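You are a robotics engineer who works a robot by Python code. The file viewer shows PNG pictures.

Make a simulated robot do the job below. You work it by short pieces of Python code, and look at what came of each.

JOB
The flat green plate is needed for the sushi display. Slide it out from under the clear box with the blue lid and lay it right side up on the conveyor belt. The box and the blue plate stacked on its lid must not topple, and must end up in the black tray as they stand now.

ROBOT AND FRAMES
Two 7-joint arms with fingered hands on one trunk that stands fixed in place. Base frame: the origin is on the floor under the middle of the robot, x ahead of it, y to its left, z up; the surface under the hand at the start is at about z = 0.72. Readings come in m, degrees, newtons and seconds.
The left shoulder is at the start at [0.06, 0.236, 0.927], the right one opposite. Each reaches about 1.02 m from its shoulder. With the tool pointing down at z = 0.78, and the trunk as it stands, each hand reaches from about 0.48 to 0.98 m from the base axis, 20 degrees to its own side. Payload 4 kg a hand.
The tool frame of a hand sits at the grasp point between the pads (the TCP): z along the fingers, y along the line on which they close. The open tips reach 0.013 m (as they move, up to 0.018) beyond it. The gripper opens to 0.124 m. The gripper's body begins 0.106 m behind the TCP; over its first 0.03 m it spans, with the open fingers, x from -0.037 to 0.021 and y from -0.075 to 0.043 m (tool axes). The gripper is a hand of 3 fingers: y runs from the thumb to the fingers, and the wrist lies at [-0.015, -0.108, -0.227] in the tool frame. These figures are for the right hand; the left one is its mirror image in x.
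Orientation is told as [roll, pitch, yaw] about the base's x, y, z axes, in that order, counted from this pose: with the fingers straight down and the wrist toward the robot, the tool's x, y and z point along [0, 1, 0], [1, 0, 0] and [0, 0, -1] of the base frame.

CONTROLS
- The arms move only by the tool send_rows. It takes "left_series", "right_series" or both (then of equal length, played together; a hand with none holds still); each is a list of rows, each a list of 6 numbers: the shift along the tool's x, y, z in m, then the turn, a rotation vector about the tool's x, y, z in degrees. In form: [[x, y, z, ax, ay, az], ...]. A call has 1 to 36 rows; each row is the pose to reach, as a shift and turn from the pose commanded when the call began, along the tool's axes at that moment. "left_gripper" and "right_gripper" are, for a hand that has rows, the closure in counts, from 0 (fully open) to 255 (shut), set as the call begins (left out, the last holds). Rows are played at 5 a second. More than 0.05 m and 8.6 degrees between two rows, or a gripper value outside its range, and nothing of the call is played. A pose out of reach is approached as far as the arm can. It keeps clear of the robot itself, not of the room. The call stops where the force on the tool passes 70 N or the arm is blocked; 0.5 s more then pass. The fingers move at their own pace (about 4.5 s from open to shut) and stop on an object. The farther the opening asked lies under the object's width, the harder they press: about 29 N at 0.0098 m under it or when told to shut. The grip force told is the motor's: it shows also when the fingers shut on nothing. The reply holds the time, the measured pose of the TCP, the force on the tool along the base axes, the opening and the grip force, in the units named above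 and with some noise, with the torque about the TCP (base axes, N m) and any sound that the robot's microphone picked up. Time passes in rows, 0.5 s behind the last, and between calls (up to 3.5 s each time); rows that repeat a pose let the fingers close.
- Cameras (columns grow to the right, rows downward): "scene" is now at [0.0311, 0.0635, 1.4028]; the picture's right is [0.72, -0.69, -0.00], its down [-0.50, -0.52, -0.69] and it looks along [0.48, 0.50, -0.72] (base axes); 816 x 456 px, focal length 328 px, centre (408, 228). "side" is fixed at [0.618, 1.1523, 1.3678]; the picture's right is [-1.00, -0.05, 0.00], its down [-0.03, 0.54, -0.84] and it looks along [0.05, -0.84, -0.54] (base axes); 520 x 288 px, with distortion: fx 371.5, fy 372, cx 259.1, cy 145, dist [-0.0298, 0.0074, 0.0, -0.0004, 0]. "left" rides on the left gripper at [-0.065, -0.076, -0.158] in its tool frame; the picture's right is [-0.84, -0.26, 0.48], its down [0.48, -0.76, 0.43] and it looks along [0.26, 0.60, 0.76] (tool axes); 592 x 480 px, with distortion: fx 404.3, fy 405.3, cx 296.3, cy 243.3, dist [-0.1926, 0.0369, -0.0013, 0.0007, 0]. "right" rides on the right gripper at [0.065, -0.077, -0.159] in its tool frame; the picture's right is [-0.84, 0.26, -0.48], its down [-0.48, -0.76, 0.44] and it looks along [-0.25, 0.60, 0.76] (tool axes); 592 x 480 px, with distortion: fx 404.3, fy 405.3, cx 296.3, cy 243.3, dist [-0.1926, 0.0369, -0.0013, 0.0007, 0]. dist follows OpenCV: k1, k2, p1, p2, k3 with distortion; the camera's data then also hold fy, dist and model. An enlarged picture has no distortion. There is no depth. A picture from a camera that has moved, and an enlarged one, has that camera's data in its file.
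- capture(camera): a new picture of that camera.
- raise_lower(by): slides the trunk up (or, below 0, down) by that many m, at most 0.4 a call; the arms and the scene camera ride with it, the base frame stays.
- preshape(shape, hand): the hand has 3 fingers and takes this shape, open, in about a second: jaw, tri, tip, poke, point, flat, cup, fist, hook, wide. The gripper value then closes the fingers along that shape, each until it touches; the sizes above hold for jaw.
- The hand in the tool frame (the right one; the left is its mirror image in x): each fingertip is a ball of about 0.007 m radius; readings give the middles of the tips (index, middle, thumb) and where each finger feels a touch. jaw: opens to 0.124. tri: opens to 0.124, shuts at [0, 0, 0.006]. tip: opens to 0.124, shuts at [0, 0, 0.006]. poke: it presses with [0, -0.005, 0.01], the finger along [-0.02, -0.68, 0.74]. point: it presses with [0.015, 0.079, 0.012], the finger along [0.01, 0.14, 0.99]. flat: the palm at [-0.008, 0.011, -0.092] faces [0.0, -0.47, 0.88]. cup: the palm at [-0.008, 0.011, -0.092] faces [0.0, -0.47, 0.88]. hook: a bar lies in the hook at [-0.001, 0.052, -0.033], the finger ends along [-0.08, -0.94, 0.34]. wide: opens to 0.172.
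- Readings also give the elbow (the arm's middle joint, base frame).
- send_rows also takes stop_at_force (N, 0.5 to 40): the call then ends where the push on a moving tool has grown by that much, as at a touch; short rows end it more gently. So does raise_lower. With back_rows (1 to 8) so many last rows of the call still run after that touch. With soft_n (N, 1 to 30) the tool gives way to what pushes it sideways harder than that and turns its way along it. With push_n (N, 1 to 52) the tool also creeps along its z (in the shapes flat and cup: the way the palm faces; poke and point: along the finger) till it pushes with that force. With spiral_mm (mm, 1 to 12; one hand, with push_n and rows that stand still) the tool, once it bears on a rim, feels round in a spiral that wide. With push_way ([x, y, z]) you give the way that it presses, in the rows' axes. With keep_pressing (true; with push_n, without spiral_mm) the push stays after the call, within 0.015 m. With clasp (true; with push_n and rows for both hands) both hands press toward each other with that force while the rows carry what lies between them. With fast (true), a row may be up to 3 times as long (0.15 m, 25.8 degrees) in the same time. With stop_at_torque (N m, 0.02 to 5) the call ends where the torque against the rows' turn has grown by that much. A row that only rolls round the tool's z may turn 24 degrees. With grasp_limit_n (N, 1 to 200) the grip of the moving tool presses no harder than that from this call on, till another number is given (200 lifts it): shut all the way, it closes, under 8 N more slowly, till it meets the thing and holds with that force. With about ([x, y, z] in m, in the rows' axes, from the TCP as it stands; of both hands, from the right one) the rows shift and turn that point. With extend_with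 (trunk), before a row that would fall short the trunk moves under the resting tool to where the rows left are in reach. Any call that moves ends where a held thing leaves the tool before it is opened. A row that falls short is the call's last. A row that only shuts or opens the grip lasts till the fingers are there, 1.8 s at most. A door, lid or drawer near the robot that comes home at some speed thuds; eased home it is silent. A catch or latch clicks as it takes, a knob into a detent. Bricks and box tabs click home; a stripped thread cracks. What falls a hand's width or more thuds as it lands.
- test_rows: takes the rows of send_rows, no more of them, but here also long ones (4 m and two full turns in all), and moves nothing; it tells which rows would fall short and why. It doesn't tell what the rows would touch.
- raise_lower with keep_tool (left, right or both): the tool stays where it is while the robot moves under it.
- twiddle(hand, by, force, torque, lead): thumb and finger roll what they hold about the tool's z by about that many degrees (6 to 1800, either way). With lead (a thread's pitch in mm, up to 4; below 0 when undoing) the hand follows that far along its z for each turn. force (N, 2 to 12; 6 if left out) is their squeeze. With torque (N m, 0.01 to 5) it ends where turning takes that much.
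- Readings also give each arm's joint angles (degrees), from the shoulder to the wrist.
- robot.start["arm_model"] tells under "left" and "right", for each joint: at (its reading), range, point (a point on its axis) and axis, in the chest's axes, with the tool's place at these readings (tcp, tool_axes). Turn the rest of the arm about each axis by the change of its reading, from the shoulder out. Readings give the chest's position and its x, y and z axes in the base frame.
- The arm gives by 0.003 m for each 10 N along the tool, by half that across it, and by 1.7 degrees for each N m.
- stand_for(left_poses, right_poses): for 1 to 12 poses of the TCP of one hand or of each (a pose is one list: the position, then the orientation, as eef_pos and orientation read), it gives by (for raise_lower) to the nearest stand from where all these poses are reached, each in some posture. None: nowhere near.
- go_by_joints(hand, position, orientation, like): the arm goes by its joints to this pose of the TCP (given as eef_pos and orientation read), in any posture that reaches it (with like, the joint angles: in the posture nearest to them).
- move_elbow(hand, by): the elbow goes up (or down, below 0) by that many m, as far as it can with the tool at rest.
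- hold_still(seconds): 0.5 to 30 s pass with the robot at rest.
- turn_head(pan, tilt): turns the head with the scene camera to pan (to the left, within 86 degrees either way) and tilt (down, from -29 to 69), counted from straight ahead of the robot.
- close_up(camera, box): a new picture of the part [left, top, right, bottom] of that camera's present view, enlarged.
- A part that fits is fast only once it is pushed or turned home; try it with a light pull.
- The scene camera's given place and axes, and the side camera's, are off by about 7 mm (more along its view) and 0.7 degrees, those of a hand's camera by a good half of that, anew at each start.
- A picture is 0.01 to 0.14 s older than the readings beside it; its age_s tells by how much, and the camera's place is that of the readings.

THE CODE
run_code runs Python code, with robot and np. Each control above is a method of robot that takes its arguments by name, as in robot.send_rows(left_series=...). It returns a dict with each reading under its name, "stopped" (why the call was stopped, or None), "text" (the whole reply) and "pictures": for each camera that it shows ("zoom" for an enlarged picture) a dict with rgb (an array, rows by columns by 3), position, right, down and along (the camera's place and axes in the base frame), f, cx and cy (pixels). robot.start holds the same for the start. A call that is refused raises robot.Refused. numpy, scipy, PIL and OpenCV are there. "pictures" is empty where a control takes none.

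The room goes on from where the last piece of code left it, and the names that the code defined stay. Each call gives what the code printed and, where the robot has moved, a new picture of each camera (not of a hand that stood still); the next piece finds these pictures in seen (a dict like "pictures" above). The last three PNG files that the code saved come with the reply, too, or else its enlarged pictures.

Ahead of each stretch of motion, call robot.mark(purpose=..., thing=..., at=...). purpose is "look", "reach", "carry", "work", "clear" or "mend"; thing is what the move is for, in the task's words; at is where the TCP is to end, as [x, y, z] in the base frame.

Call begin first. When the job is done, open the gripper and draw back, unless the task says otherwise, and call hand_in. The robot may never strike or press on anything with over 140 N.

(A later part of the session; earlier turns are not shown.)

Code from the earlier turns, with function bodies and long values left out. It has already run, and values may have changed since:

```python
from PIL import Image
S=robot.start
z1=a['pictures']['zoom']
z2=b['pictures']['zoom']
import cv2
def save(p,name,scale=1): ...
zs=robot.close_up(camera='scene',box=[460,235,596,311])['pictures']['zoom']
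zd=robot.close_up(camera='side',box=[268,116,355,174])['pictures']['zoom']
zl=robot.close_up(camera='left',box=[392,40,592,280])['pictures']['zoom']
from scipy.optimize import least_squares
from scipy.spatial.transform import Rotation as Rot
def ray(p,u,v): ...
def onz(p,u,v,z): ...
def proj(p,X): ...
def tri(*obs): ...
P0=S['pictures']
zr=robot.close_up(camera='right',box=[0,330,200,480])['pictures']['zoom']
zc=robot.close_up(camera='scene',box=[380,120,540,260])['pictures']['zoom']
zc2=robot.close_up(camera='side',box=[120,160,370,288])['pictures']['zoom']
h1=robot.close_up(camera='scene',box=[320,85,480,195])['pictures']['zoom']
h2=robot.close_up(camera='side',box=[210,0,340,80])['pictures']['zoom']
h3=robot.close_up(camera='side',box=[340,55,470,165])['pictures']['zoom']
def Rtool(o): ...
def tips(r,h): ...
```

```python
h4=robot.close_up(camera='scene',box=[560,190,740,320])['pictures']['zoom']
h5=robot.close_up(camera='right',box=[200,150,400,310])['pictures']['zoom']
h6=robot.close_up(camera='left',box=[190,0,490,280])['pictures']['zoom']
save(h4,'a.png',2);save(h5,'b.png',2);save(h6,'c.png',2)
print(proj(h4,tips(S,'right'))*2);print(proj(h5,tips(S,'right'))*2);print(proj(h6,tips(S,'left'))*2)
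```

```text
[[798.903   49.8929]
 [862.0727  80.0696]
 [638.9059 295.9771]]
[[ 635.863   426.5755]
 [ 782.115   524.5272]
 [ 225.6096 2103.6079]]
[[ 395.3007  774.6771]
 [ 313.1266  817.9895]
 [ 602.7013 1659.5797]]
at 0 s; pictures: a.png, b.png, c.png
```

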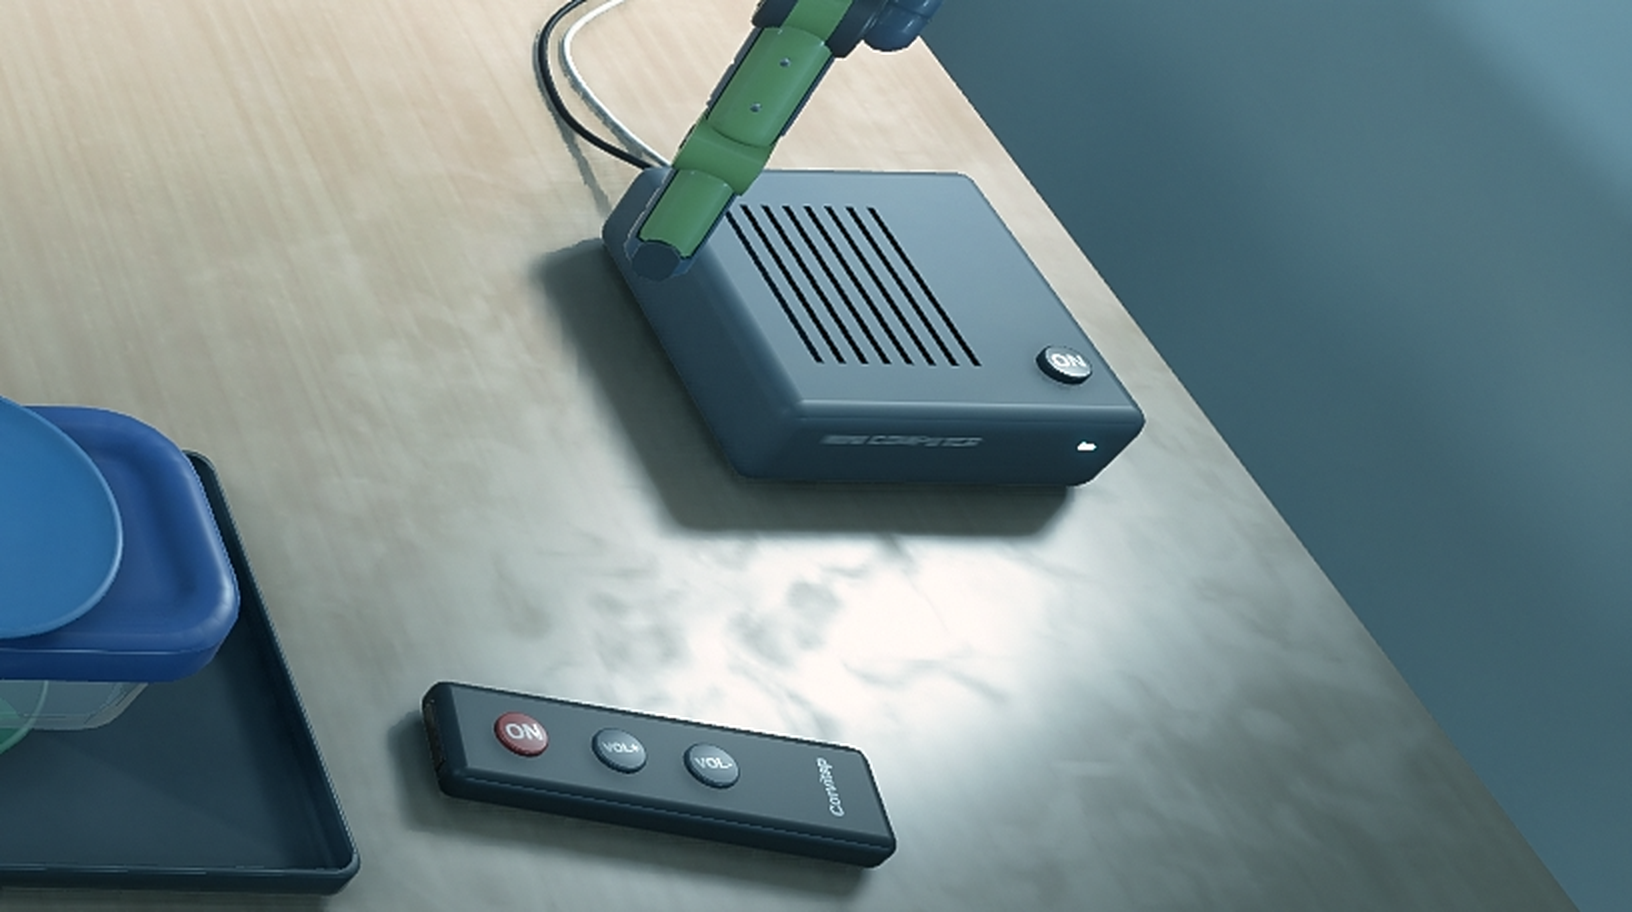

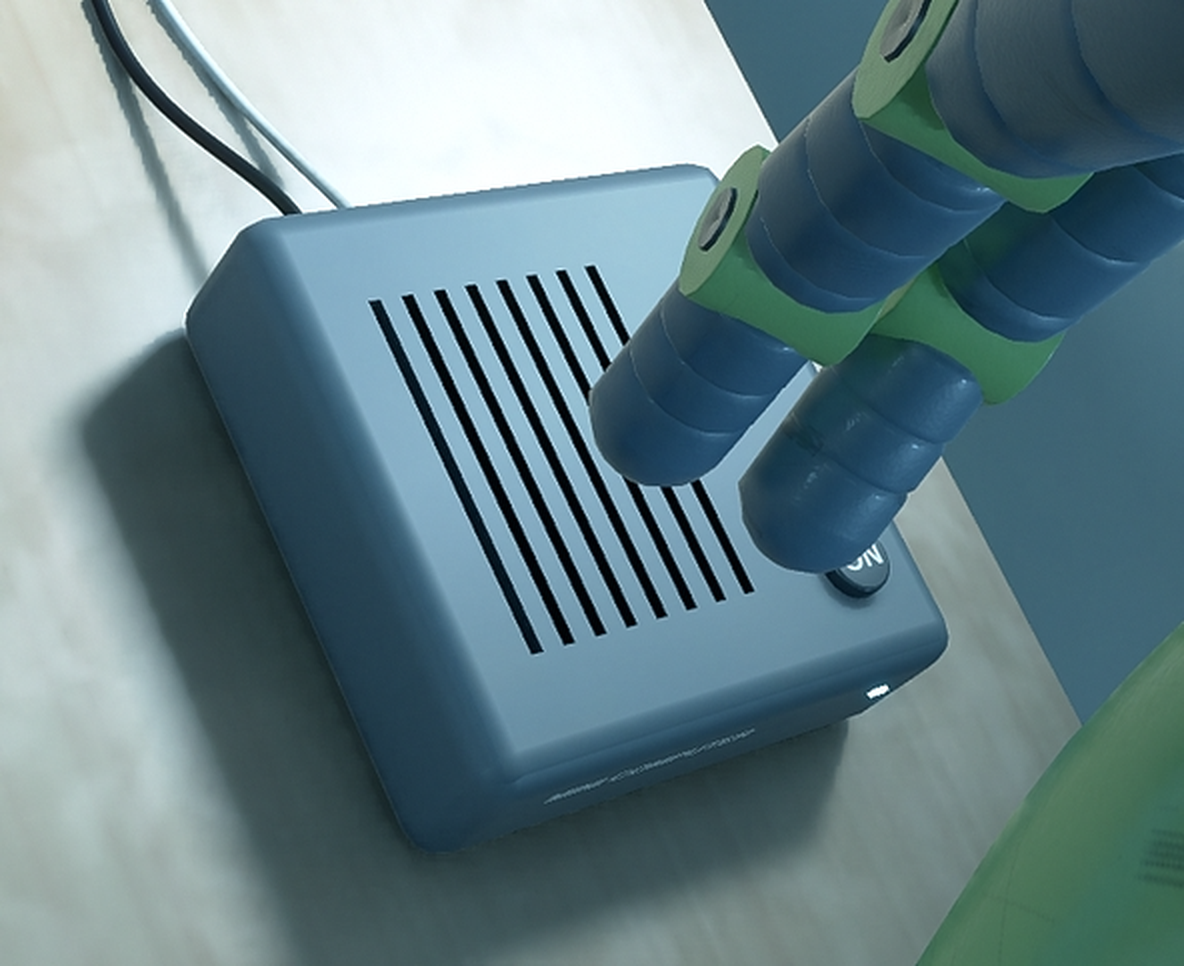

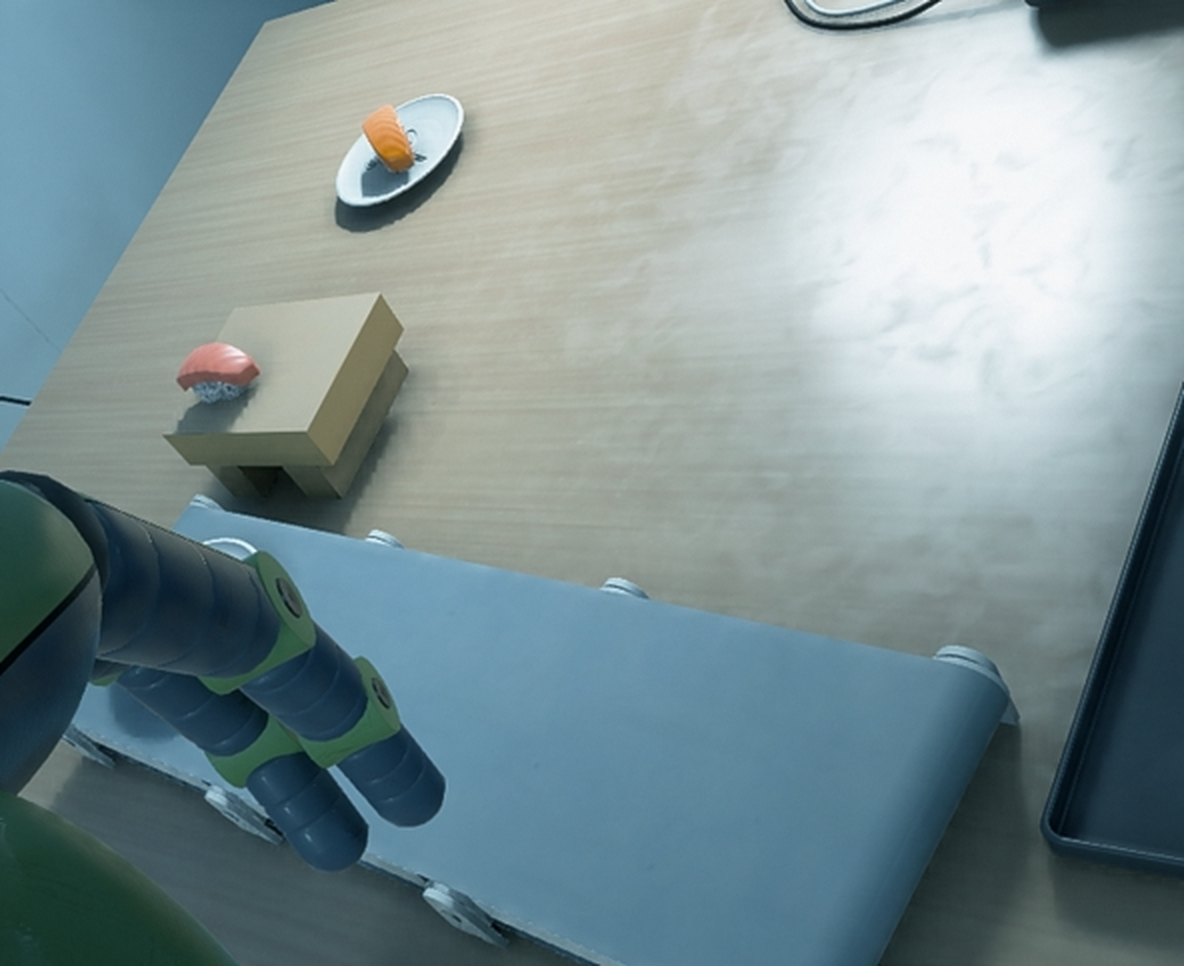

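```python
h7=robot.close_up(camera='scene',box=[290,215,450,305])['pictures']['zoom']
h8=robot.close_up(camera='side',box=[325,180,500,275])['pictures']['zoom']
h9=robot.close_up(camera='left',box=[350,290,592,480])['pictures']['zoom']
save(h7,'a.png',2);save(h8,'b.png',3);save(h9,'c.png',2)
```

```text
at 0 s; pictures: a.png, b.png, c.png
```

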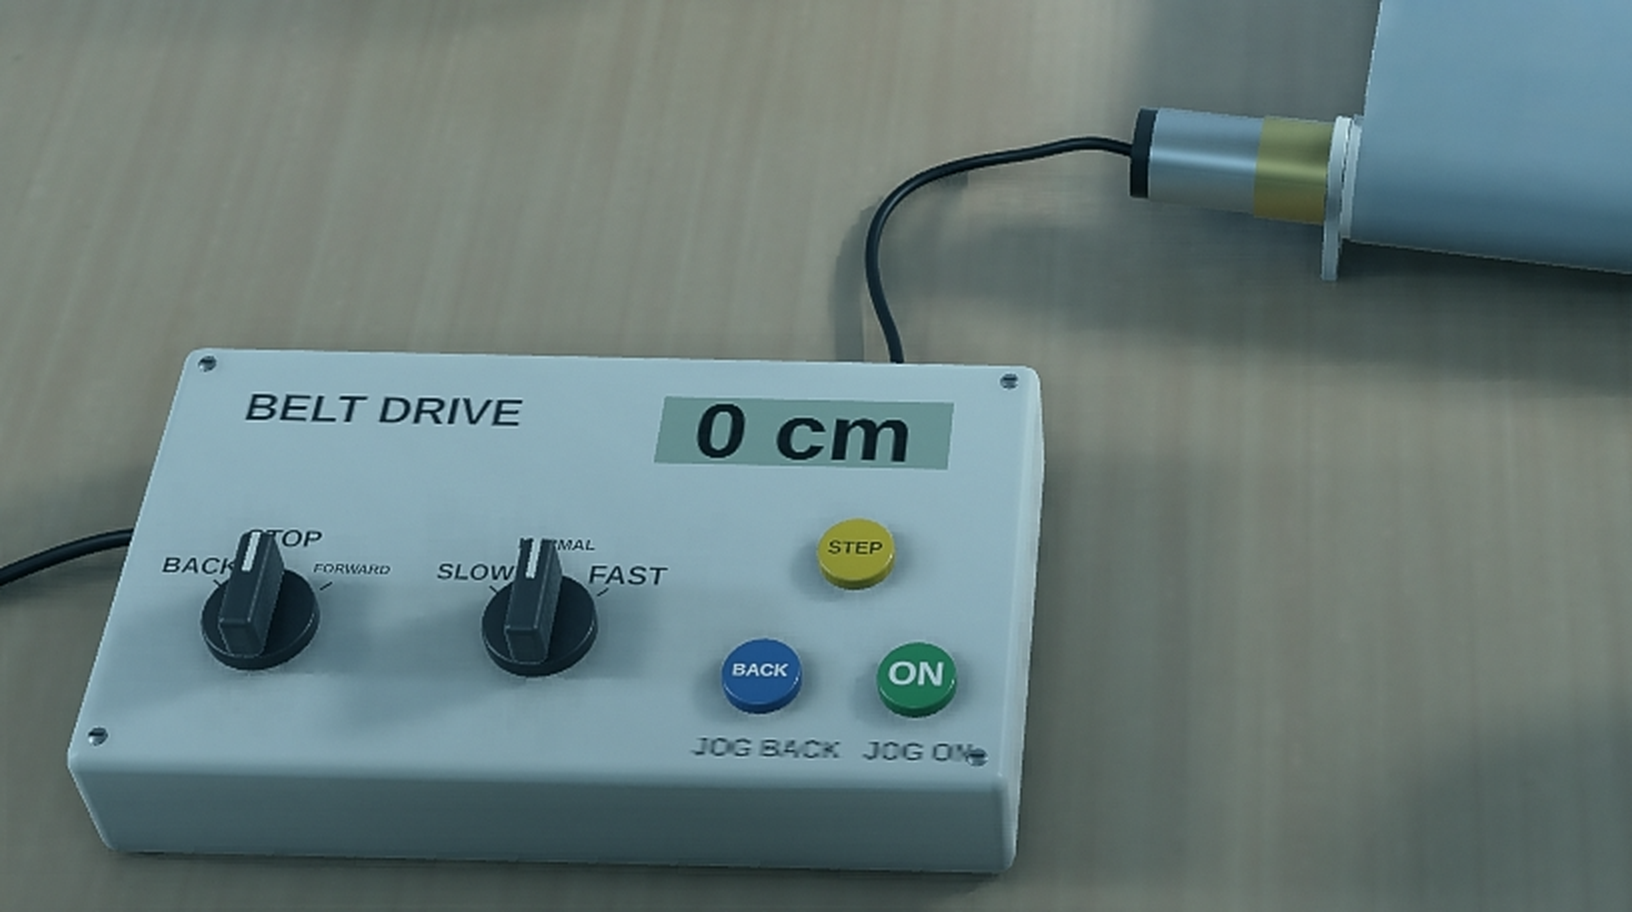

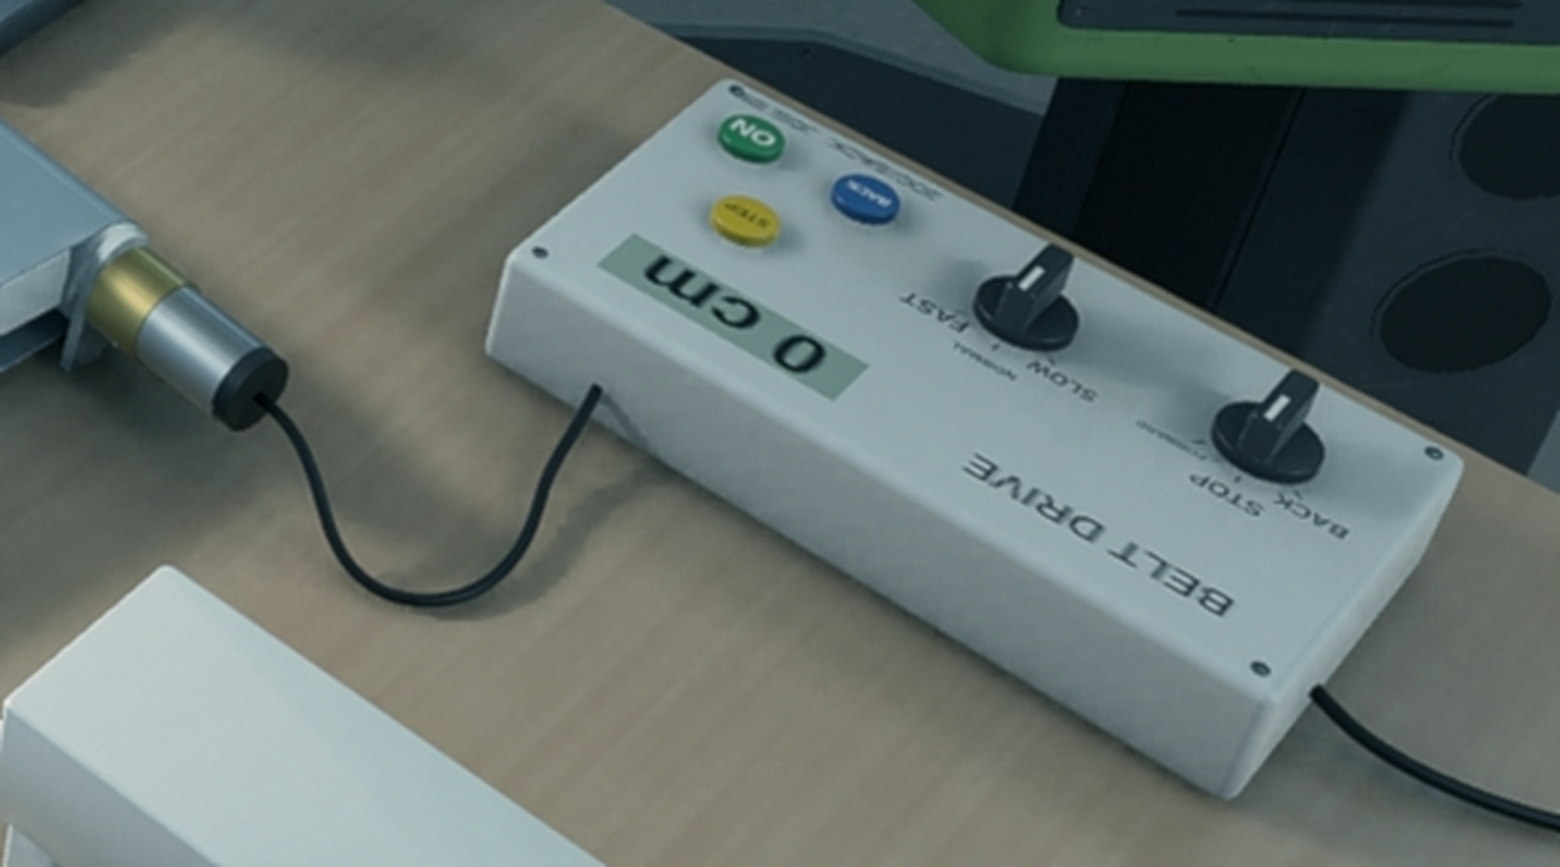

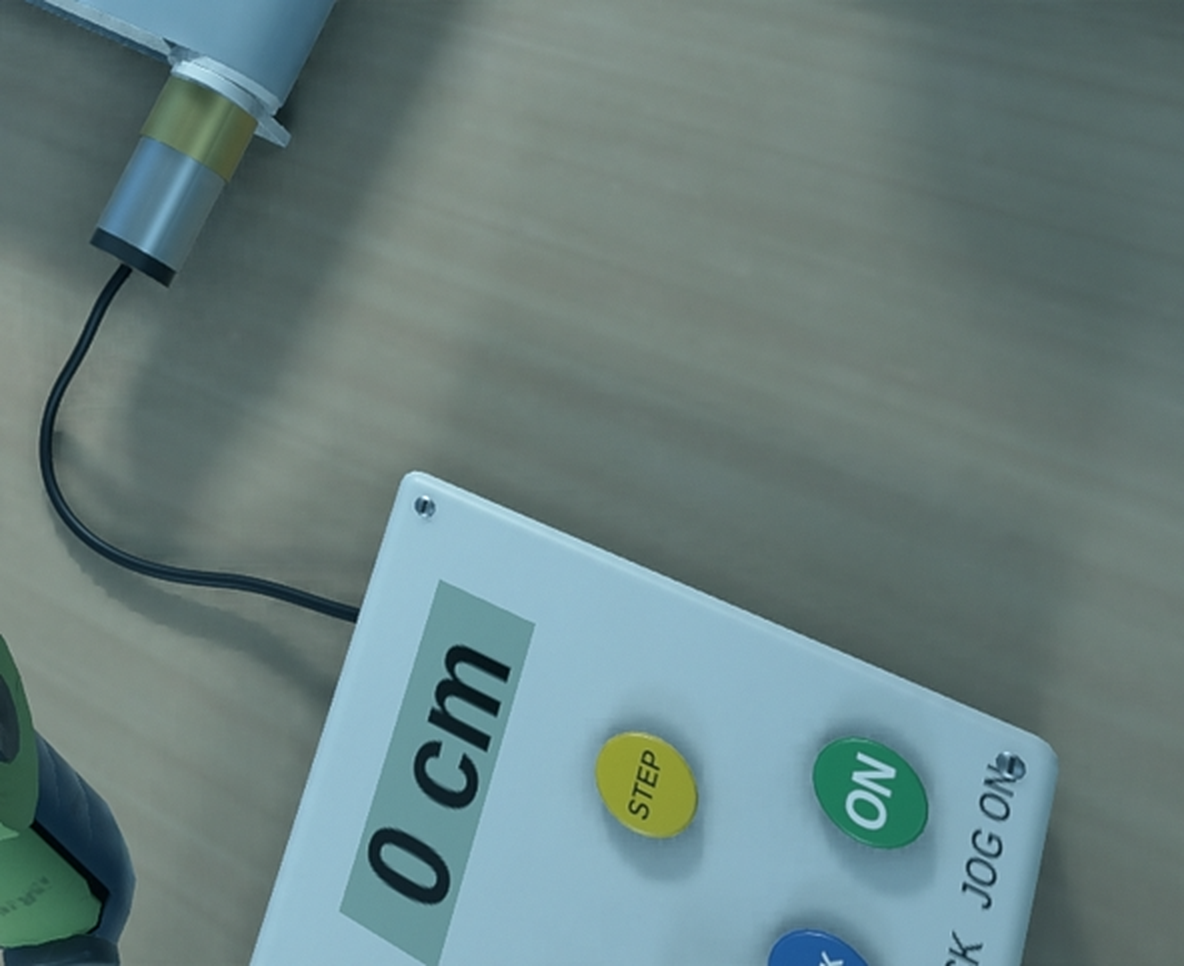

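```python
CN=['scene','side','left','right']
def corr(p,c):
    q=dict(p);A=np.c_[p['right'],p['down'],p['along']]
    U_,_,Vt=np.linalg.svd(A);A=U_@Vt
    q['position']=np.array(p['position'])+A@c[:3]
    B=A@Rot.from_rotvec(c[3:6]).as_matrix()
    q['right'],q['down'],q['along']=B.T
    return q
def O(cam,p,s,u,v,sig=2.0): return (cam,p,u/s,v/s,sig/s)
F={}
F['scr_fr']=[O('scene',h7,2,1009,381),O('side',h8,3,540,252),O('left',h9,2,425,507)]
F['scr_nr']=[O('scene',h7,2,977,756),O('side',h8,3,737,91),O('left',h9,2,1011,767)]
F['scr_fl']=[O('scene',h7,2,207,363),O('side',h8,3,1261,668)]
F['scr_nl']=[O('scene',h7,2,98,736),O('side',h8,3,1434,453)]
F['d1']=[O('scene',h7,2,954,403),O('side',h8,3,597,265),O('left',h9,2,440,580)]
F['d2']=[O('scene',h7,2,947,469),O('side',h8,3,634,234),O('left',h9,2,535,624)]
F['d3']=[O('scene',h7,2,665,396),O('side',h8,3,835,401),O('left',h9,2,340,912)]
F['step']=[O('scene',h7,2,855,548),O('side',h8,3,746,215),O('left',h9,2,646,785)]
F['on']=[O('scene',h7,2,916,674),O('side',h8,3,752,132),O('left',h9,2,870,792)]
F['lft']=[O('side',zd,2.6,842,446,4),O('left',zl,2,858,597,3),O('scene',zs,1.8,285,226,5)]
F['lfb']=[O('side',zd,2.6,834,526,4),O('left',zl,2,855,641,3),O('scene',zs,1.8,267,285,4)]
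F['lnt']=[O('side',zd,2.6,985,371,4),O('left',zl,2,1105,615,3),O('scene',zs,1.8,317,415,4)]
F['lnb']=[O('side',zd,2.6,975,447,4),O('left',zl,2,1093,661,3),O('scene',zs,1.8,299,473,4)]
F['rem']=[O('scene',h4,2,523,731),O('side',zd,2.6,136,122,3),O('right',P0['right'],1,214,444,1)]
F['rem2']=[O('scene',h4,2,621,748),O('side',zd,2.6,75,75,3),O('right',P0['right'],1,243.5,436,1)]
F['s1']=[O('scene',h4,2,821,361),O('right',h5,2,537,653)]
F['s2']=[O('scene',h4,2,979,365),O('right',h5,2,748,592)]
F['s3']=[O('scene',h4,2,872,208),O('right',h5,2,590,266)]
F['led']=[O('scene',h4,2,1086,446),O('right',h5,2,878,691)]
F['g_nl']=[O('scene',zc,1.8,947,167),O('left',h6,2,307,432),O('side',zc2,2.6,213,325)]
F['g_nlb']=[O('scene',zc,1.8,940,207),O('left',h6,2,331,465),O('side',zc2,2.6,220,371)]
F['g_nr']=[O('scene',zc,1.8,1124,169),O('left',h6,2,380,293)]
F['g_fl']=[O('scene',zc,1.8,917,55),O('left',h6,2,164,435)]
F['spot']=[O('scene',zc,1.8,620,537),O('left',h6,2,650,866),O('side',zc2,2.6,849,313)]
F['wbox']=[O('scene',h1,2,714,734,4),O('side',h8,3,6,705,5)]
tl=tips(S,'left');tr=tips(S,'right')
KN=[(tl[0],O('scene',h1,2,917,589,5)),(tl[1],O('scene',h1,2,869,560,5)),(tl[2],O('scene',h1,2,463,808,5)),
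    (tr[0],O('side',h2,3,393,750,5)),(tr[2],O('side',h2,3,888,744,5)),(tl[1],O('side',h3,3,482,586,5)),(tl[2],O('side',h3,3,1012,579,5)),
    (tr[2],O('scene',h4,2,661,245,6)),(tr[1],O('scene',h4,2,890,20,6)),
    (tr[0],O('right',h5,2,663,414,10)),(tr[1],O('right',h5,2,817,497,10)),(tl[0],O('left',h6,2,409,790,5)),(tl[1],O('left',h6,2,331,834,5))]
LEVEL=[('scr_fr','scr_nr'),('scr_fr','scr_fl'),('scr_fr','scr_nl'),('g_nl','g_nr'),('g_nl','g_fl'),('s1','s2'),('s2','s3')]
def bundle():
    names=list(F)
    X0=np.array([tri(*[(o[1],o[2],o[3]) for o in F[n]])[0] for n in names])
    def res(x):
        C=dict(zip(CN,x[:24].reshape(4,6)));X=dict(zip(names,x[24:].reshape(-1,3)));r=[]
        for n in names:
            for cam,p,u,v,s in F[n]: r+=list((proj(corr(p,C[cam]),X[n])[0]-[u,v])/s)
        for P,(cam,p,u,v,s) in KN: r+=list((proj(corr(p,C[cam]),P)[0]-[u,v])/s)
        for a,b in LEVEL: r.append((X[a][2]-X[b][2])/0.0003)
        for c in CN:
            k=1 if c in('scene','side') else .6
            r+=list(C[c]/(k*np.array([.006,.006,.01,.012,.012,.012])))
        return np.array(r)
    sol=least_squares(res,np.r_[np.zeros(24),X0.ravel()],x_scale=0.01,loss='soft_l1',f_scale=1.5)
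    return dict(zip(CN,sol.x[:24].reshape(4,6))),dict(zip(names,sol.x[24:].reshape(-1,3))),sol
C,X,sol=bundle()
for c in CN: print(c,C[c][:3]*1000,np.degrees(C[c][3:]))
print(np.round(sol.fun,1))
for n in X: print(n,X[n])
```

```text
scene [1.4348 5.106  4.535 ] [-0.9846 -0.2413 -0.2962]
side [-3.4169 -3.1348 -4.2231] [-0.0734  0.1955 -0.3281]
left [-2.8901 -2.3673 -0.7952] [0.1195 0.0121 0.3362]
right [-1.898   0.9256  7.693 ] [-0.1237 -0.1601  0.3567]
[ 0.  -0.2  0.  -0.   0.1  0.  -0.1  0.2 -0.1 -0.1 -0.1 -0.   0.1  0.   0.   0.1  0.1 -0.   0.1  0.  -0.5 -0.  -0.5 -0.1  0.2 -0.  -0.1  0.  -0.2 -0.1 -0.
  0.1 -0.4  0.2 -0.5 -0.2 -0.1  0.1  0.2 -0.   0.5  0.1 -0.  -0.2  0.4 -0.4  0.4  0.5  0.2  0.   0.   0.5  0.3 -0.2 -0.1 -0.5 -0.1  0.4  0.4 -0.1 -0.1 -0.4
 -0.3 -0.5 -0.1  0.3 -0.   0.2 -0.1 -0.5 -0.2  0.2 -0.   0.3  0.  -0.  -0.   0.  -0.1  0.1  0.1 -0.   0.3  0.1 -0.  -0.3 -0.   0.4 -0.  -0.2 -0.3  0.1  0.3
 -0.  -0.1 -0.4  0.1  0.2  0.4 -0.2 -0.3  0.1  0.3  0.2 -0.2  0.4 -0.1 -0.1 -0.6 -0.3  0.7 -0.  -0.3 -0.2 -0.1 -0.1  0.1 -0.1 -0.1 -0.3  0.3 -0.   3.1  1.7
 -5.3 -0.7 62.1  0.5 -0.5  0.2 -0.3 -0.2  0.4  0.4  0.6 -0.6 -0.7 -0.4 -0.2  0.3 -0.3 -0.4 -0.1 -0.3 -0.1  0.1 -0.3 -0.  -0.3  1.6  0.1 -0.8 -0.1  1.   0.3
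  0.1 -0.5  0.  -0.  -0.  -0.   0.   0.   0.1  0.1  0.2  0.9  0.5 -1.4 -0.4 -0.4 -0.6 -0.5 -0.4 -0.1  0.3 -0.5 -0.8 -0.7 -0.1  0.3  0.   0.8 -0.5  0.3  1.3
 -0.3 -0.4  0.9]
scr_fr [0.344  0.4599 0.7606]
scr_nr [0.269  0.3849 0.7606]
scr_fl [0.2051 0.5986 0.7606]
scr_nl [0.1302 0.5233 0.7606]
d1 [0.3296 0.4641 0.7605]
d2 [0.3158 0.4502 0.7602]
d3 [0.28   0.5136 0.7606]
step [0.2838 0.4449 0.7641]
on [0.2719 0.4087 0.7643]
lft [0.4815 0.2753 0.7991]
lfb [0.4812 0.2754 0.7781]
lnt [0.4468 0.2406 0.7987]
lnb [0.4465 0.2403 0.7782]
rem [0.6408 0.0356 0.7386]
rem2 [0.6579 0.0108 0.7386]
s1 [0.8458 0.0303 0.7641]
s2 [ 0.8853 -0.0092  0.7641]
s3 [0.9417 0.0466 0.764 ]
led [ 0.8898 -0.0502  0.7515]
g_nl [0.8817 0.5354 0.7773]
g_nlb [0.8825 0.5357 0.7507]
g_nr [0.9527 0.4663 0.7773]
g_fl [0.9664 0.6203 0.7773]
spot [0.5535 0.4759 0.7471]
wbox [0.5152 0.6605 0.7988]
at 0 s; pictures: none, as the robot has not moved
```

```python
F.pop('spot')
C,X,sol=bundle()
for c in CN: print(c,C[c][:3]*1000,np.degrees(C[c][3:]))
U=np.array([1,-1,0])/2**.5;V=np.array([1,1,0])/2**.5;Z=np.array([0,0,1.])
T=np.c_[U,V,Z]
def tf(P): return np.array(P)@T
def bf(P): return np.array(P)@T.T
def cc(cam,p): return corr(p,C[cam])
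def fitcircle(obs,x0):
    def res(x):
        r=[]
        for cam,p,s,pts in obs:
            for u,v in pts:
                P=onz(cc(cam,p),u/s,v/s,x[2]);r.append(np.linalg.norm(P[:2]-x[:2])-x[3])
        return np.array(r)*1000
    s=least_squares(res,x0,x_scale=.01);return s.x,np.round(s.fun,1)
g,r=fitcircle([('scene',zs,1.8,[(432,549),(462,598),(497,633),(550,668),(620,693),(690,700),(760,689),(810,668),(843,636),(866,590),(871,563)]),
 ('side',zd,2.6,[(392,487),(399,450),(405,522),(450,563),(510,592),(580,608),(635,610),(770,573),(810,525)])],[.53,.2,.735,.05])
print('green',g,tf(g[:3]),r)
bl,r=fitcircle([('scene',zs,1.8,[(478,260),(495,185),(548,131),(670,99),(830,138),(930,215),(985,350),(950,435),(790,497),(660,469),(540,390)]),
 ('side',zd,2.6,[(410,205),(470,128),(620,99),(770,135),(851,225),(790,301),(645,329),(500,300)]),
 ('left',zl,2,[(819,330),(860,245),(1000,170),(1120,148),(850,400),(1030,461),(1150,441)])],[.53,.2,.815,.05])
print('blue',bl,tf(bl[:3]),r)
for n in ['lft','lfb','lnt','lnb']: print(n,tf(X[n]))
def T3(*obs):
    P,e=tri(*[(cc(c,p),u/s,v/s) for c,p,s,u,v in obs]);return tf(P),np.round(np.array(e)*1000,1)
def OZ(c,p,s,u,v,z): return tf(onz(cc(c,p),u/s,v/s,z))
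print('tray FL',T3(('scene',z1,1,147,137),('side',z2,1,296,257),('left',zl,2,599,812)))
print('tray NL',T3(('scene',z1,1,169,381),('side',z2,1,407,180)))
print('tray FR',T3(('scene',z1,1,565,144),('side',z2,1,95,134),('left',zl,2,797,184),('right',zr,2,678,163)))
print('tray floor FR',T3(('left',zl,2,806,216),('right',zr,2,655,203),('side',zd,2.6,35,418)))
print('tray floor FL',T3(('scene',zs,1.8,36,228),('left',zl,2,620,812)))
print('belt foot',T3(('scene',zc,1.8,853,757),('left',zl,2,568,688)),T3(('scene',h7,2,1329,279),('left',h9,2,288,141)))
print('geta foot',T3(('scene',zc,1.8,926,235),('left',h6,2,340,497)))
print('belt spot',T3(('scene',zc,1.8,620,537),('side',zc2,2.6,849,313)),T3(('scene',zc,1.8,680,442),('left',h6,2,650,866)),T3(('side',zc2,2.6,849,313),('left',h6,2,650,866)),T3(('scene',zc,1.8,620,537),('left',h6,2,650,866)))
print('roller top',T3(('scene',zc,1.8,864,665),('left',zl,2,505,605),('side',zc2,2.6,955,103)))
```

```text
scene [1.7604 5.537  4.3802] [-0.9494 -0.2706 -0.2955]
side [-4.644  -3.4071 -4.5315] [-0.0856  0.2562 -0.3306]
left [-2.8847 -2.1999 -0.7604] [0.1309 0.018  0.3332]
right [-1.8028  0.9283  7.5365] [-0.1253 -0.1932  0.3621]
green [0.5247 0.1973 0.734  0.0499] [0.2315 0.5105 0.734 ] [-0.6  0.2  0.5  0.6  0.2 -0.3 -0.5  0.  -0.1 -0.1  0.   0.1  0.1  0.2 -0.2  0.   0.2 -0.2 -0.3  0. ]
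blue [0.5241 0.198  0.8118 0.0506] [0.2306 0.5106 0.8118] [-0.3 -0.4 -0.2  0.2  0.5  0.2  0.  -0.4 -0.2 -0.5 -0.2 -0.2 -0.1  1.7  0.6 -0.2 -0.2  1.   1.3 -0.3  0.1 -1.5 -0.5 -1.   0.4  0.2]
lft [0.1457 0.5351 0.7991]
lfb [0.1455 0.535  0.7782]
lnt [0.1457 0.486  0.7987]
lnb [0.1457 0.4856 0.7783]
tray FL (array([0.1019, 0.5927, 0.7338]), array([0.9, 1.7, 0.7]))
tray NL (array([0.1025, 0.4274, 0.7345]), array([2.1, 2.1]))
tray FR (array([0.3583, 0.5933, 0.7345]), array([1.2, 1.2, 1.1, 1.3]))
tray floor FR (array([0.3513, 0.5876, 0.728 ]), array([2.7, 2.7, 2.6]))
tray floor FL (array([0.1064, 0.5882, 0.728 ]), array([0.1, 0.1]))
belt foot (array([0.1534, 0.6177, 0.7204]), array([1.2, 1.2])) (array([-0.0033,  0.637 ,  0.7203]), array([0.1, 0.1]))
geta foot (array([0.2461, 1.0192, 0.7203]), array([0.7, 0.7]))
belt spot (array([0.0747, 0.7603, 0.7344]), array([23.6, 23.6])) (array([0.0506, 0.6924, 0.826 ]), array([23.1, 23.1])) (array([0.0878, 0.7497, 0.7186]), array([22.1, 22.1])) (array([0.0502, 0.7154, 0.7615]), array([0.1, 0.1]))
roller top (array([0.155 , 0.6338, 0.7639]), array([1.5, 1.9, 0.9]))
at 0 s; pictures: none, as the robot has not moved
```

```python
from PIL import ImageDraw
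def rrect(cu,cv,a,b,r,z,n=10):
    pts=[]
    for sx,sy,a0 in((1,1,0),(-1,1,90),(-1,-1,180),(1,-1,270)):
        for t in np.radians(np.linspace(a0,a0+90,n)):
            pts.append([cu+sx*(a-r)+r*np.cos(t),cv+sy*(b-r)+r*np.sin(t),z])
    pts.append(pts[0]);return bf(np.array(pts))
def overlay(cam,p,s,curves,name,dots=()):
    im=Image.fromarray(p['rgb']);im=im.resize((int(im.width*s),int(im.height*s)),Image.LANCZOS);d=ImageDraw.Draw(im)
    cols=['red','yellow','magenta','cyan','orange','white','lime']
    for i,c in enumerate(curves):
        d.line([tuple(q) for q in proj(cc(cam,p),c)*s],fill=cols[i%7],width=1)
    for P in dots:
        u,v=proj(cc(cam,p),P)[0]*s;d.ellipse([u-3,v-3,u+3,v+3],outline='red')
    im.save(name)
def sd_rr(q,a,b,r):
    d=np.abs(q)-[a-r,b-r];return np.linalg.norm(np.maximum(d,0),axis=-1)+np.minimum(d.max(-1),0)-r
def fitrr(obs,x0,cen=(0.2308,0.5105)):
    def res(x):
        r=[]
        for cam,p,s,pts in obs:
            for u,v in pts:
                P=tf(onz(cc(cam,p),u/s,v/s,x[3]));r.append(sd_rr(P[:2]-cen,*x[:3]))
        return np.array(r)*1000
    s=least_squares(res,x0,x_scale=.01);return s.x,np.round(s.fun,1)
lb,r=fitrr([('scene',zs,1.8,[(345,500),(400,535),(470,551),(750,558),(1040,563),(1100,545)]),('side',zd,2.6,[(308,282),(500,384),(680,484),(760,501),(820,496)]),('left',zl,2,[(800,592),(840,615),(1140,635)])],[.083,.047,.02,.785]);print('lid bottom',lb,r)
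bb,r=fitrr([('scene',zs,1.8,[(350,594),(420,625),(600,630),(930,635),(975,620)]),('side',zd,2.6,[(340,440),(392,470),(660,622),(740,643),(800,632),(880,585)]),('left',zl,2,[(860,665),(920,685),(1060,692),(1110,675)])],[.07,.035,.02,.735]);print('box bottom',bb,r)
cu,cv=.2308,.5105
curves=[rrect(cu,cv,*lb),rrect(cu,cv,*lb[:3],.802),rrect(cu,cv,*bb),rrect(.2315,.5105,.05,.05,.05,.734),rrect(.2306,.5106,.05,.05,.05,.812),rrect(.2305,.5103,.13,.085,.007,.735),rrect(.2315,.5105,.0375,.0375,.0375,.727)]
overlay('scene',zs,1.8,curves,'a.png');overlay('side',zd,2.6,curves,'b.png');overlay('left',zl,2,curves,'c.png')
```

```text
lid bottom [0.0859 0.0487 0.0309 0.7877] [ 0.1  0.1  0.   0.1 -0.2 -0.4  0.8 -0.6 -0.  -0.  -0.2  0.3 -0.   0. ]
box bottom [0.0732 0.0364 0.024  0.7388] [ 0.5 -0.2 -0.5 -0.6  0.5  0.8  0.6 -0.4 -0.3 -0.3 -0.3  0.   0.6 -0.3 -0.3]
at 0 s; pictures: a.png, b.png, c.png
```

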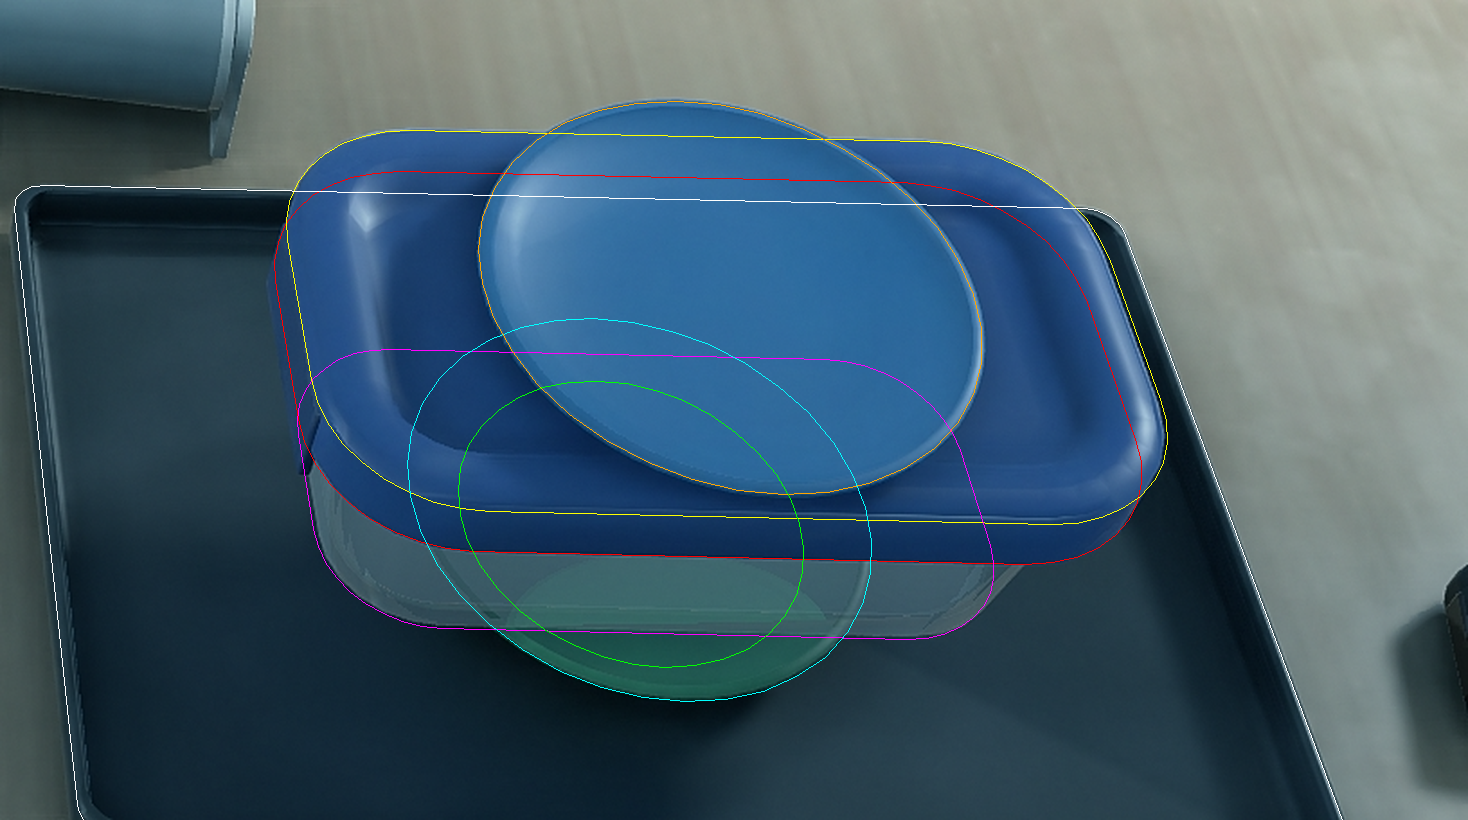

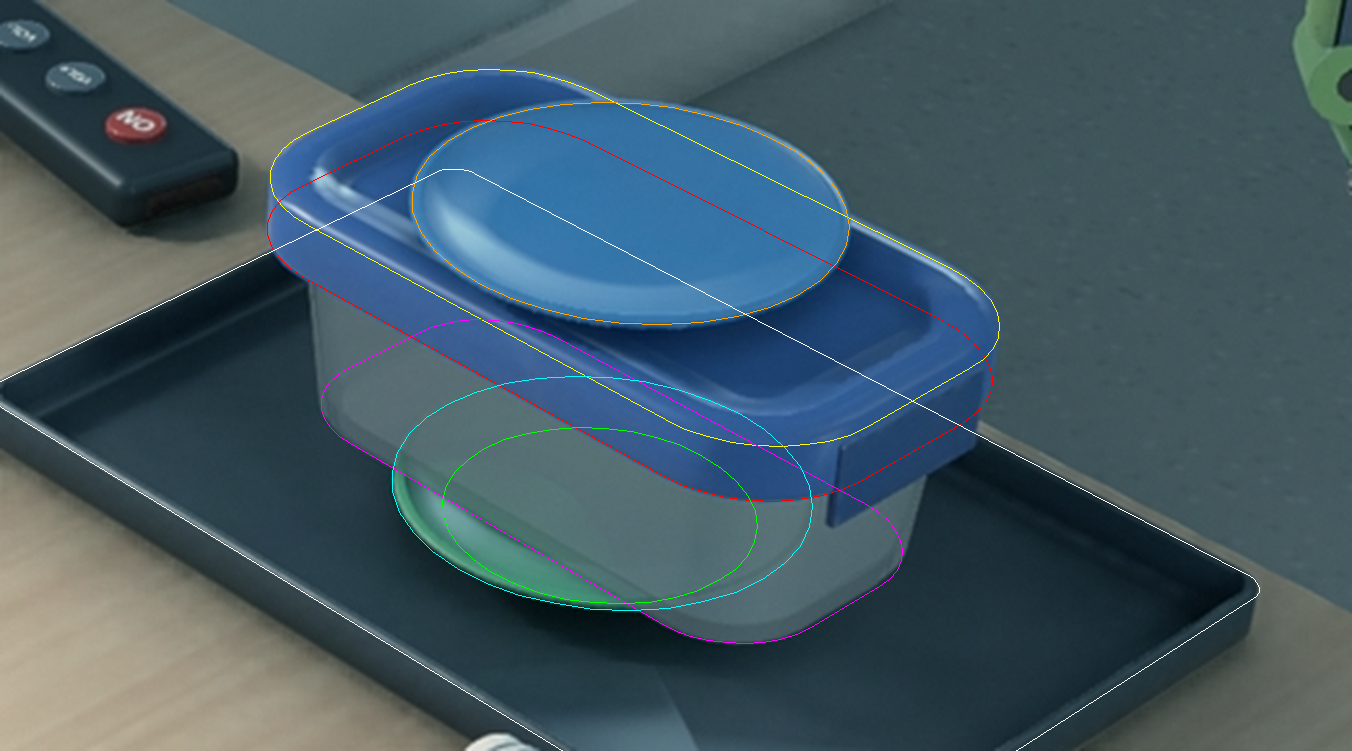

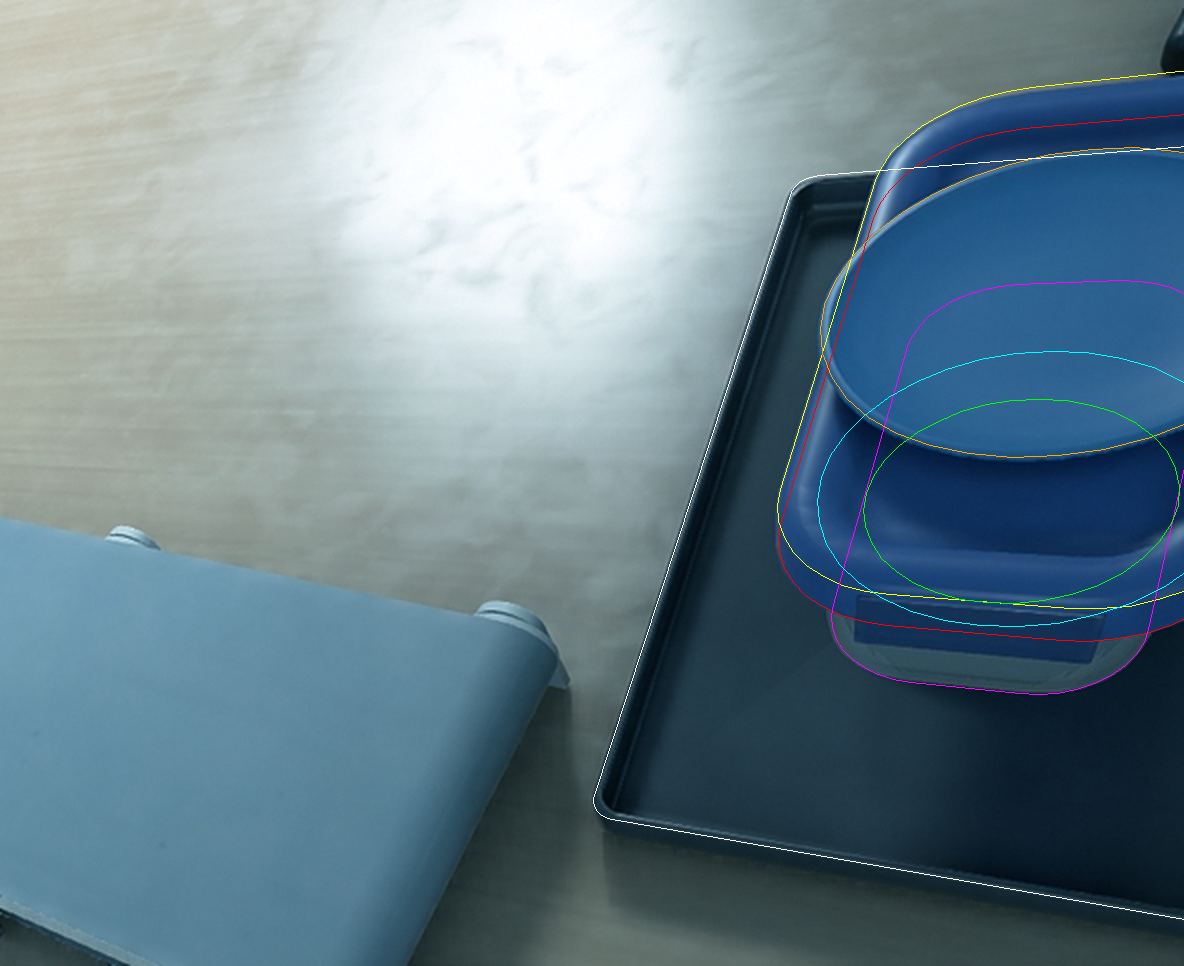

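```python
from scipy.interpolate import CubicSpline, PchipInterpolator
from scipy.spatial.transform import Slerp
R00=np.array([[0,1,0],[1,0,0],[0,0,-1]],float).T
def Rt(yaw=0,pitch=0,tilt=0):
    # yaw from the table's v axis, pitch: fingers forward, tilt: wrist toward +u
    return Rot.from_rotvec(Z*np.radians(yaw)).as_matrix()@Rot.from_rotvec(V*np.radians(tilt)).as_matrix()@Rot.from_rotvec(U*np.radians(pitch)).as_matrix()@Rtool([0,0,45])
def eul(R): return Rot.from_matrix(R@R00.T).as_euler('xyz',degrees=True)
def pose(r,h): return np.array(r[h+'_eef_pos']),Rtool(r[h+'_orientation'])
def plist(p,R): return [float(x) for x in np.r_[p,eul(R)]]
def rel(base,p,R):
    p0,R0=base
    return [float(x) for x in np.r_[R0.T@(p-p0),Rot.from_matrix(R0.T@R).as_rotvec(degrees=True)]]
def path(base,wps,n,ts=None,ease=True):
    P=np.array([base[0]]+[w[0] for w in wps]);Rv=np.array([np.zeros(3)]+[Rot.from_matrix(base[1].T@w[1]).as_rotvec() for w in wps])
    if ts is None:
        d=np.maximum(np.linalg.norm(np.diff(P,axis=0),axis=1),0.25*np.linalg.norm(np.diff(Rv,axis=0),axis=1))+1e-6
        ts=np.cumsum(d)/d.sum()
    ts=np.r_[0,ts]
    fp=PchipInterpolator(ts,tf(P));fr=PchipInterpolator(ts,Rv)
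    s=np.arange(1,n+1)/n
    if ease: s=0.75*(0.5-0.5*np.cos(np.pi*s))+0.25*s
    return [(bf(fp(t)),base[1]@Rot.from_rotvec(fr(t)).as_matrix()) for t in s]
def rows(base,ps): return [rel(base,*q) for q in ps]
def steps(base,ps):
    q=[base]+ps
    return max(np.linalg.norm(b[0]-a[0]) for a,b in zip(q,q[1:])),max(np.degrees(Rot.from_matrix(a[1].T@b[1]).magnitude()) for a,b in zip(q,q[1:]))
def show(r,h):
    print('t',r['t'],'stopped',r['stopped']);print(h,'tcp(table)',tf(r[h+'_eef_pos']),'ori',r[h+'_orientation'],'F(table)',tf(r[h+'_ft_force']),'M(table)',tf(r[h+'_ft_torque']),'w',r[h+'_grip_width'],'gf',r[h+'_grip_force'])
    print(' tips tool',r[h+'_fingertips']);print(' tips table',tf(tips(r,h)).round(4).tolist())
    for k in r:
        if k not in S and k!='pictures': print(' ',k,r[k])
print('table edge',OZ('scene',z1,1,0,433,.7203),OZ('scene',z1,1,600,451,.7203),OZ('side',h8,3,610,0,.7203),OZ('side',zd,2.6,1350,610,.7203))
for u,v in[(525,625),(857,660),(610,92),(857,110)]: print('belt',OZ('scene',zc,1.8,u,v,.763))
print('white plate',OZ('scene',zc,1.8,735,152,.775))
RG=Rt(tilt=20);pG=bf([cu+.030,cv,.794])-RG@[0,0,.008]
RD=Rt(pitch=25);pD=bf([.2315-.008,cv-.026,.734])-RD@[0,.065,.006]
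RP=Rt(yaw=10,tilt=-3);pP=bf([.158,cv,.739])
RB=Rt(yaw=0,tilt=-3);pB=bf([.09,.74,.78])
print(robot.stand_for(left_poses=[plist(pD,RD),plist(pD-.073*U,RD),plist(pP,RP),plist(pB,RB)],right_poses=[plist(pG,RG),plist(pG+bf([.034,.03,.01]),RG)])['text'])
bl_=pose(S,'left');br_=pose(S,'right')
psR=path(br_,[(pG-RG[:,2]*.06,RG),(pG,RG)],18,ts=[.7,1])
print(steps(br_,psR));print(robot.test_rows(right_series=rows(br_,psR))['text'])
psL=path(bl_,[(pD+bf([0,-.03,.04]),RD),(pD,RD)],24,ts=[.85,1])
print(steps(bl_,psL));print(robot.test_rows(left_series=rows(bl_,psL+[(pD-.073*U,RD),(pP+.02*Z,RP),(pP,RP),(pP+.08*Z,RP),(pB,RB)]))['text'])
# hand joints from the side picture
p0,R0=pose(S,'right')
def ontool(u,v,x):
    o,d=ray(cc('side',h2),u/3,v/3);o=R0.T@(o-p0);d=R0.T@d;return o+d*(x-o[0])/d[0]
for n,u,v,x in[('tIP',854,665,.011),('tMCP',801,530,.017),('tCMC',728,330,.008),('iDIP',380,686,.018),('iPIP',398,577,.02),('iMCP',510,395,.012),('mDIP',350,667,0),('mPIP',348,538,-.001)]: print(n,ontool(u,v,x))
```

```text
table edge [0.0104 0.4012 0.7203] [0.3263 0.4    0.7203] [-0.0109  0.3982  0.7203] [0.0937 0.4001 0.7203]
belt [0.0052 0.6562 0.763 ]
belt [0.1519 0.6392 0.763 ]
belt [0.059  1.0988 0.763 ]
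belt [0.2061 1.0831 0.763 ]
white plate [0.1267 1.0181 0.775 ]
by: 0.1
(np.float64(0.018500711510040957), np.float64(6.26178911058794))
every row is in reach
right fingertips at the last pose, as now bent (base frame): [[0.588, 0.229, 0.8], [0.599, 0.218, 0.794], [0.496, 0.126, 0.8]]
(np.float64(0.03525141520478059), np.float64(4.355277622903896))
left hand would fall short: row 7, 8, 9, 10, 11, 12, 13, 14, 15, 16, 17, 18, 19, 20, 21, 22, 23, 24, 25, 26, 29 (row 7: joint 4 at its end (1 is at the shoulder); short by 0.033 m and 4.0 degrees; another posture of the arm reaches the last pose; with extend_with the robot looks for a place from which the rows are in reach)
left fingertips at the last pose, as now bent (base frame): [[0.64, 0.503, 0.777], [0.628, 0.515, 0.776], [0.537, 0.411, 0.779]]
tIP [ 0.011  -0.0586 -0.024 ]
tMCP [ 0.017  -0.0429 -0.0634]
tCMC [ 0.008  -0.0219 -0.1138]
iDIP [ 0.018   0.0716 -0.0173]
iPIP [ 0.02    0.0657 -0.049 ]
iMCP [ 0.012   0.0355 -0.0966]
mDIP [ 0.      0.0819 -0.016 ]
mPIP [-0.001   0.0815 -0.0525]
at 0 s; pictures: scene, side
```

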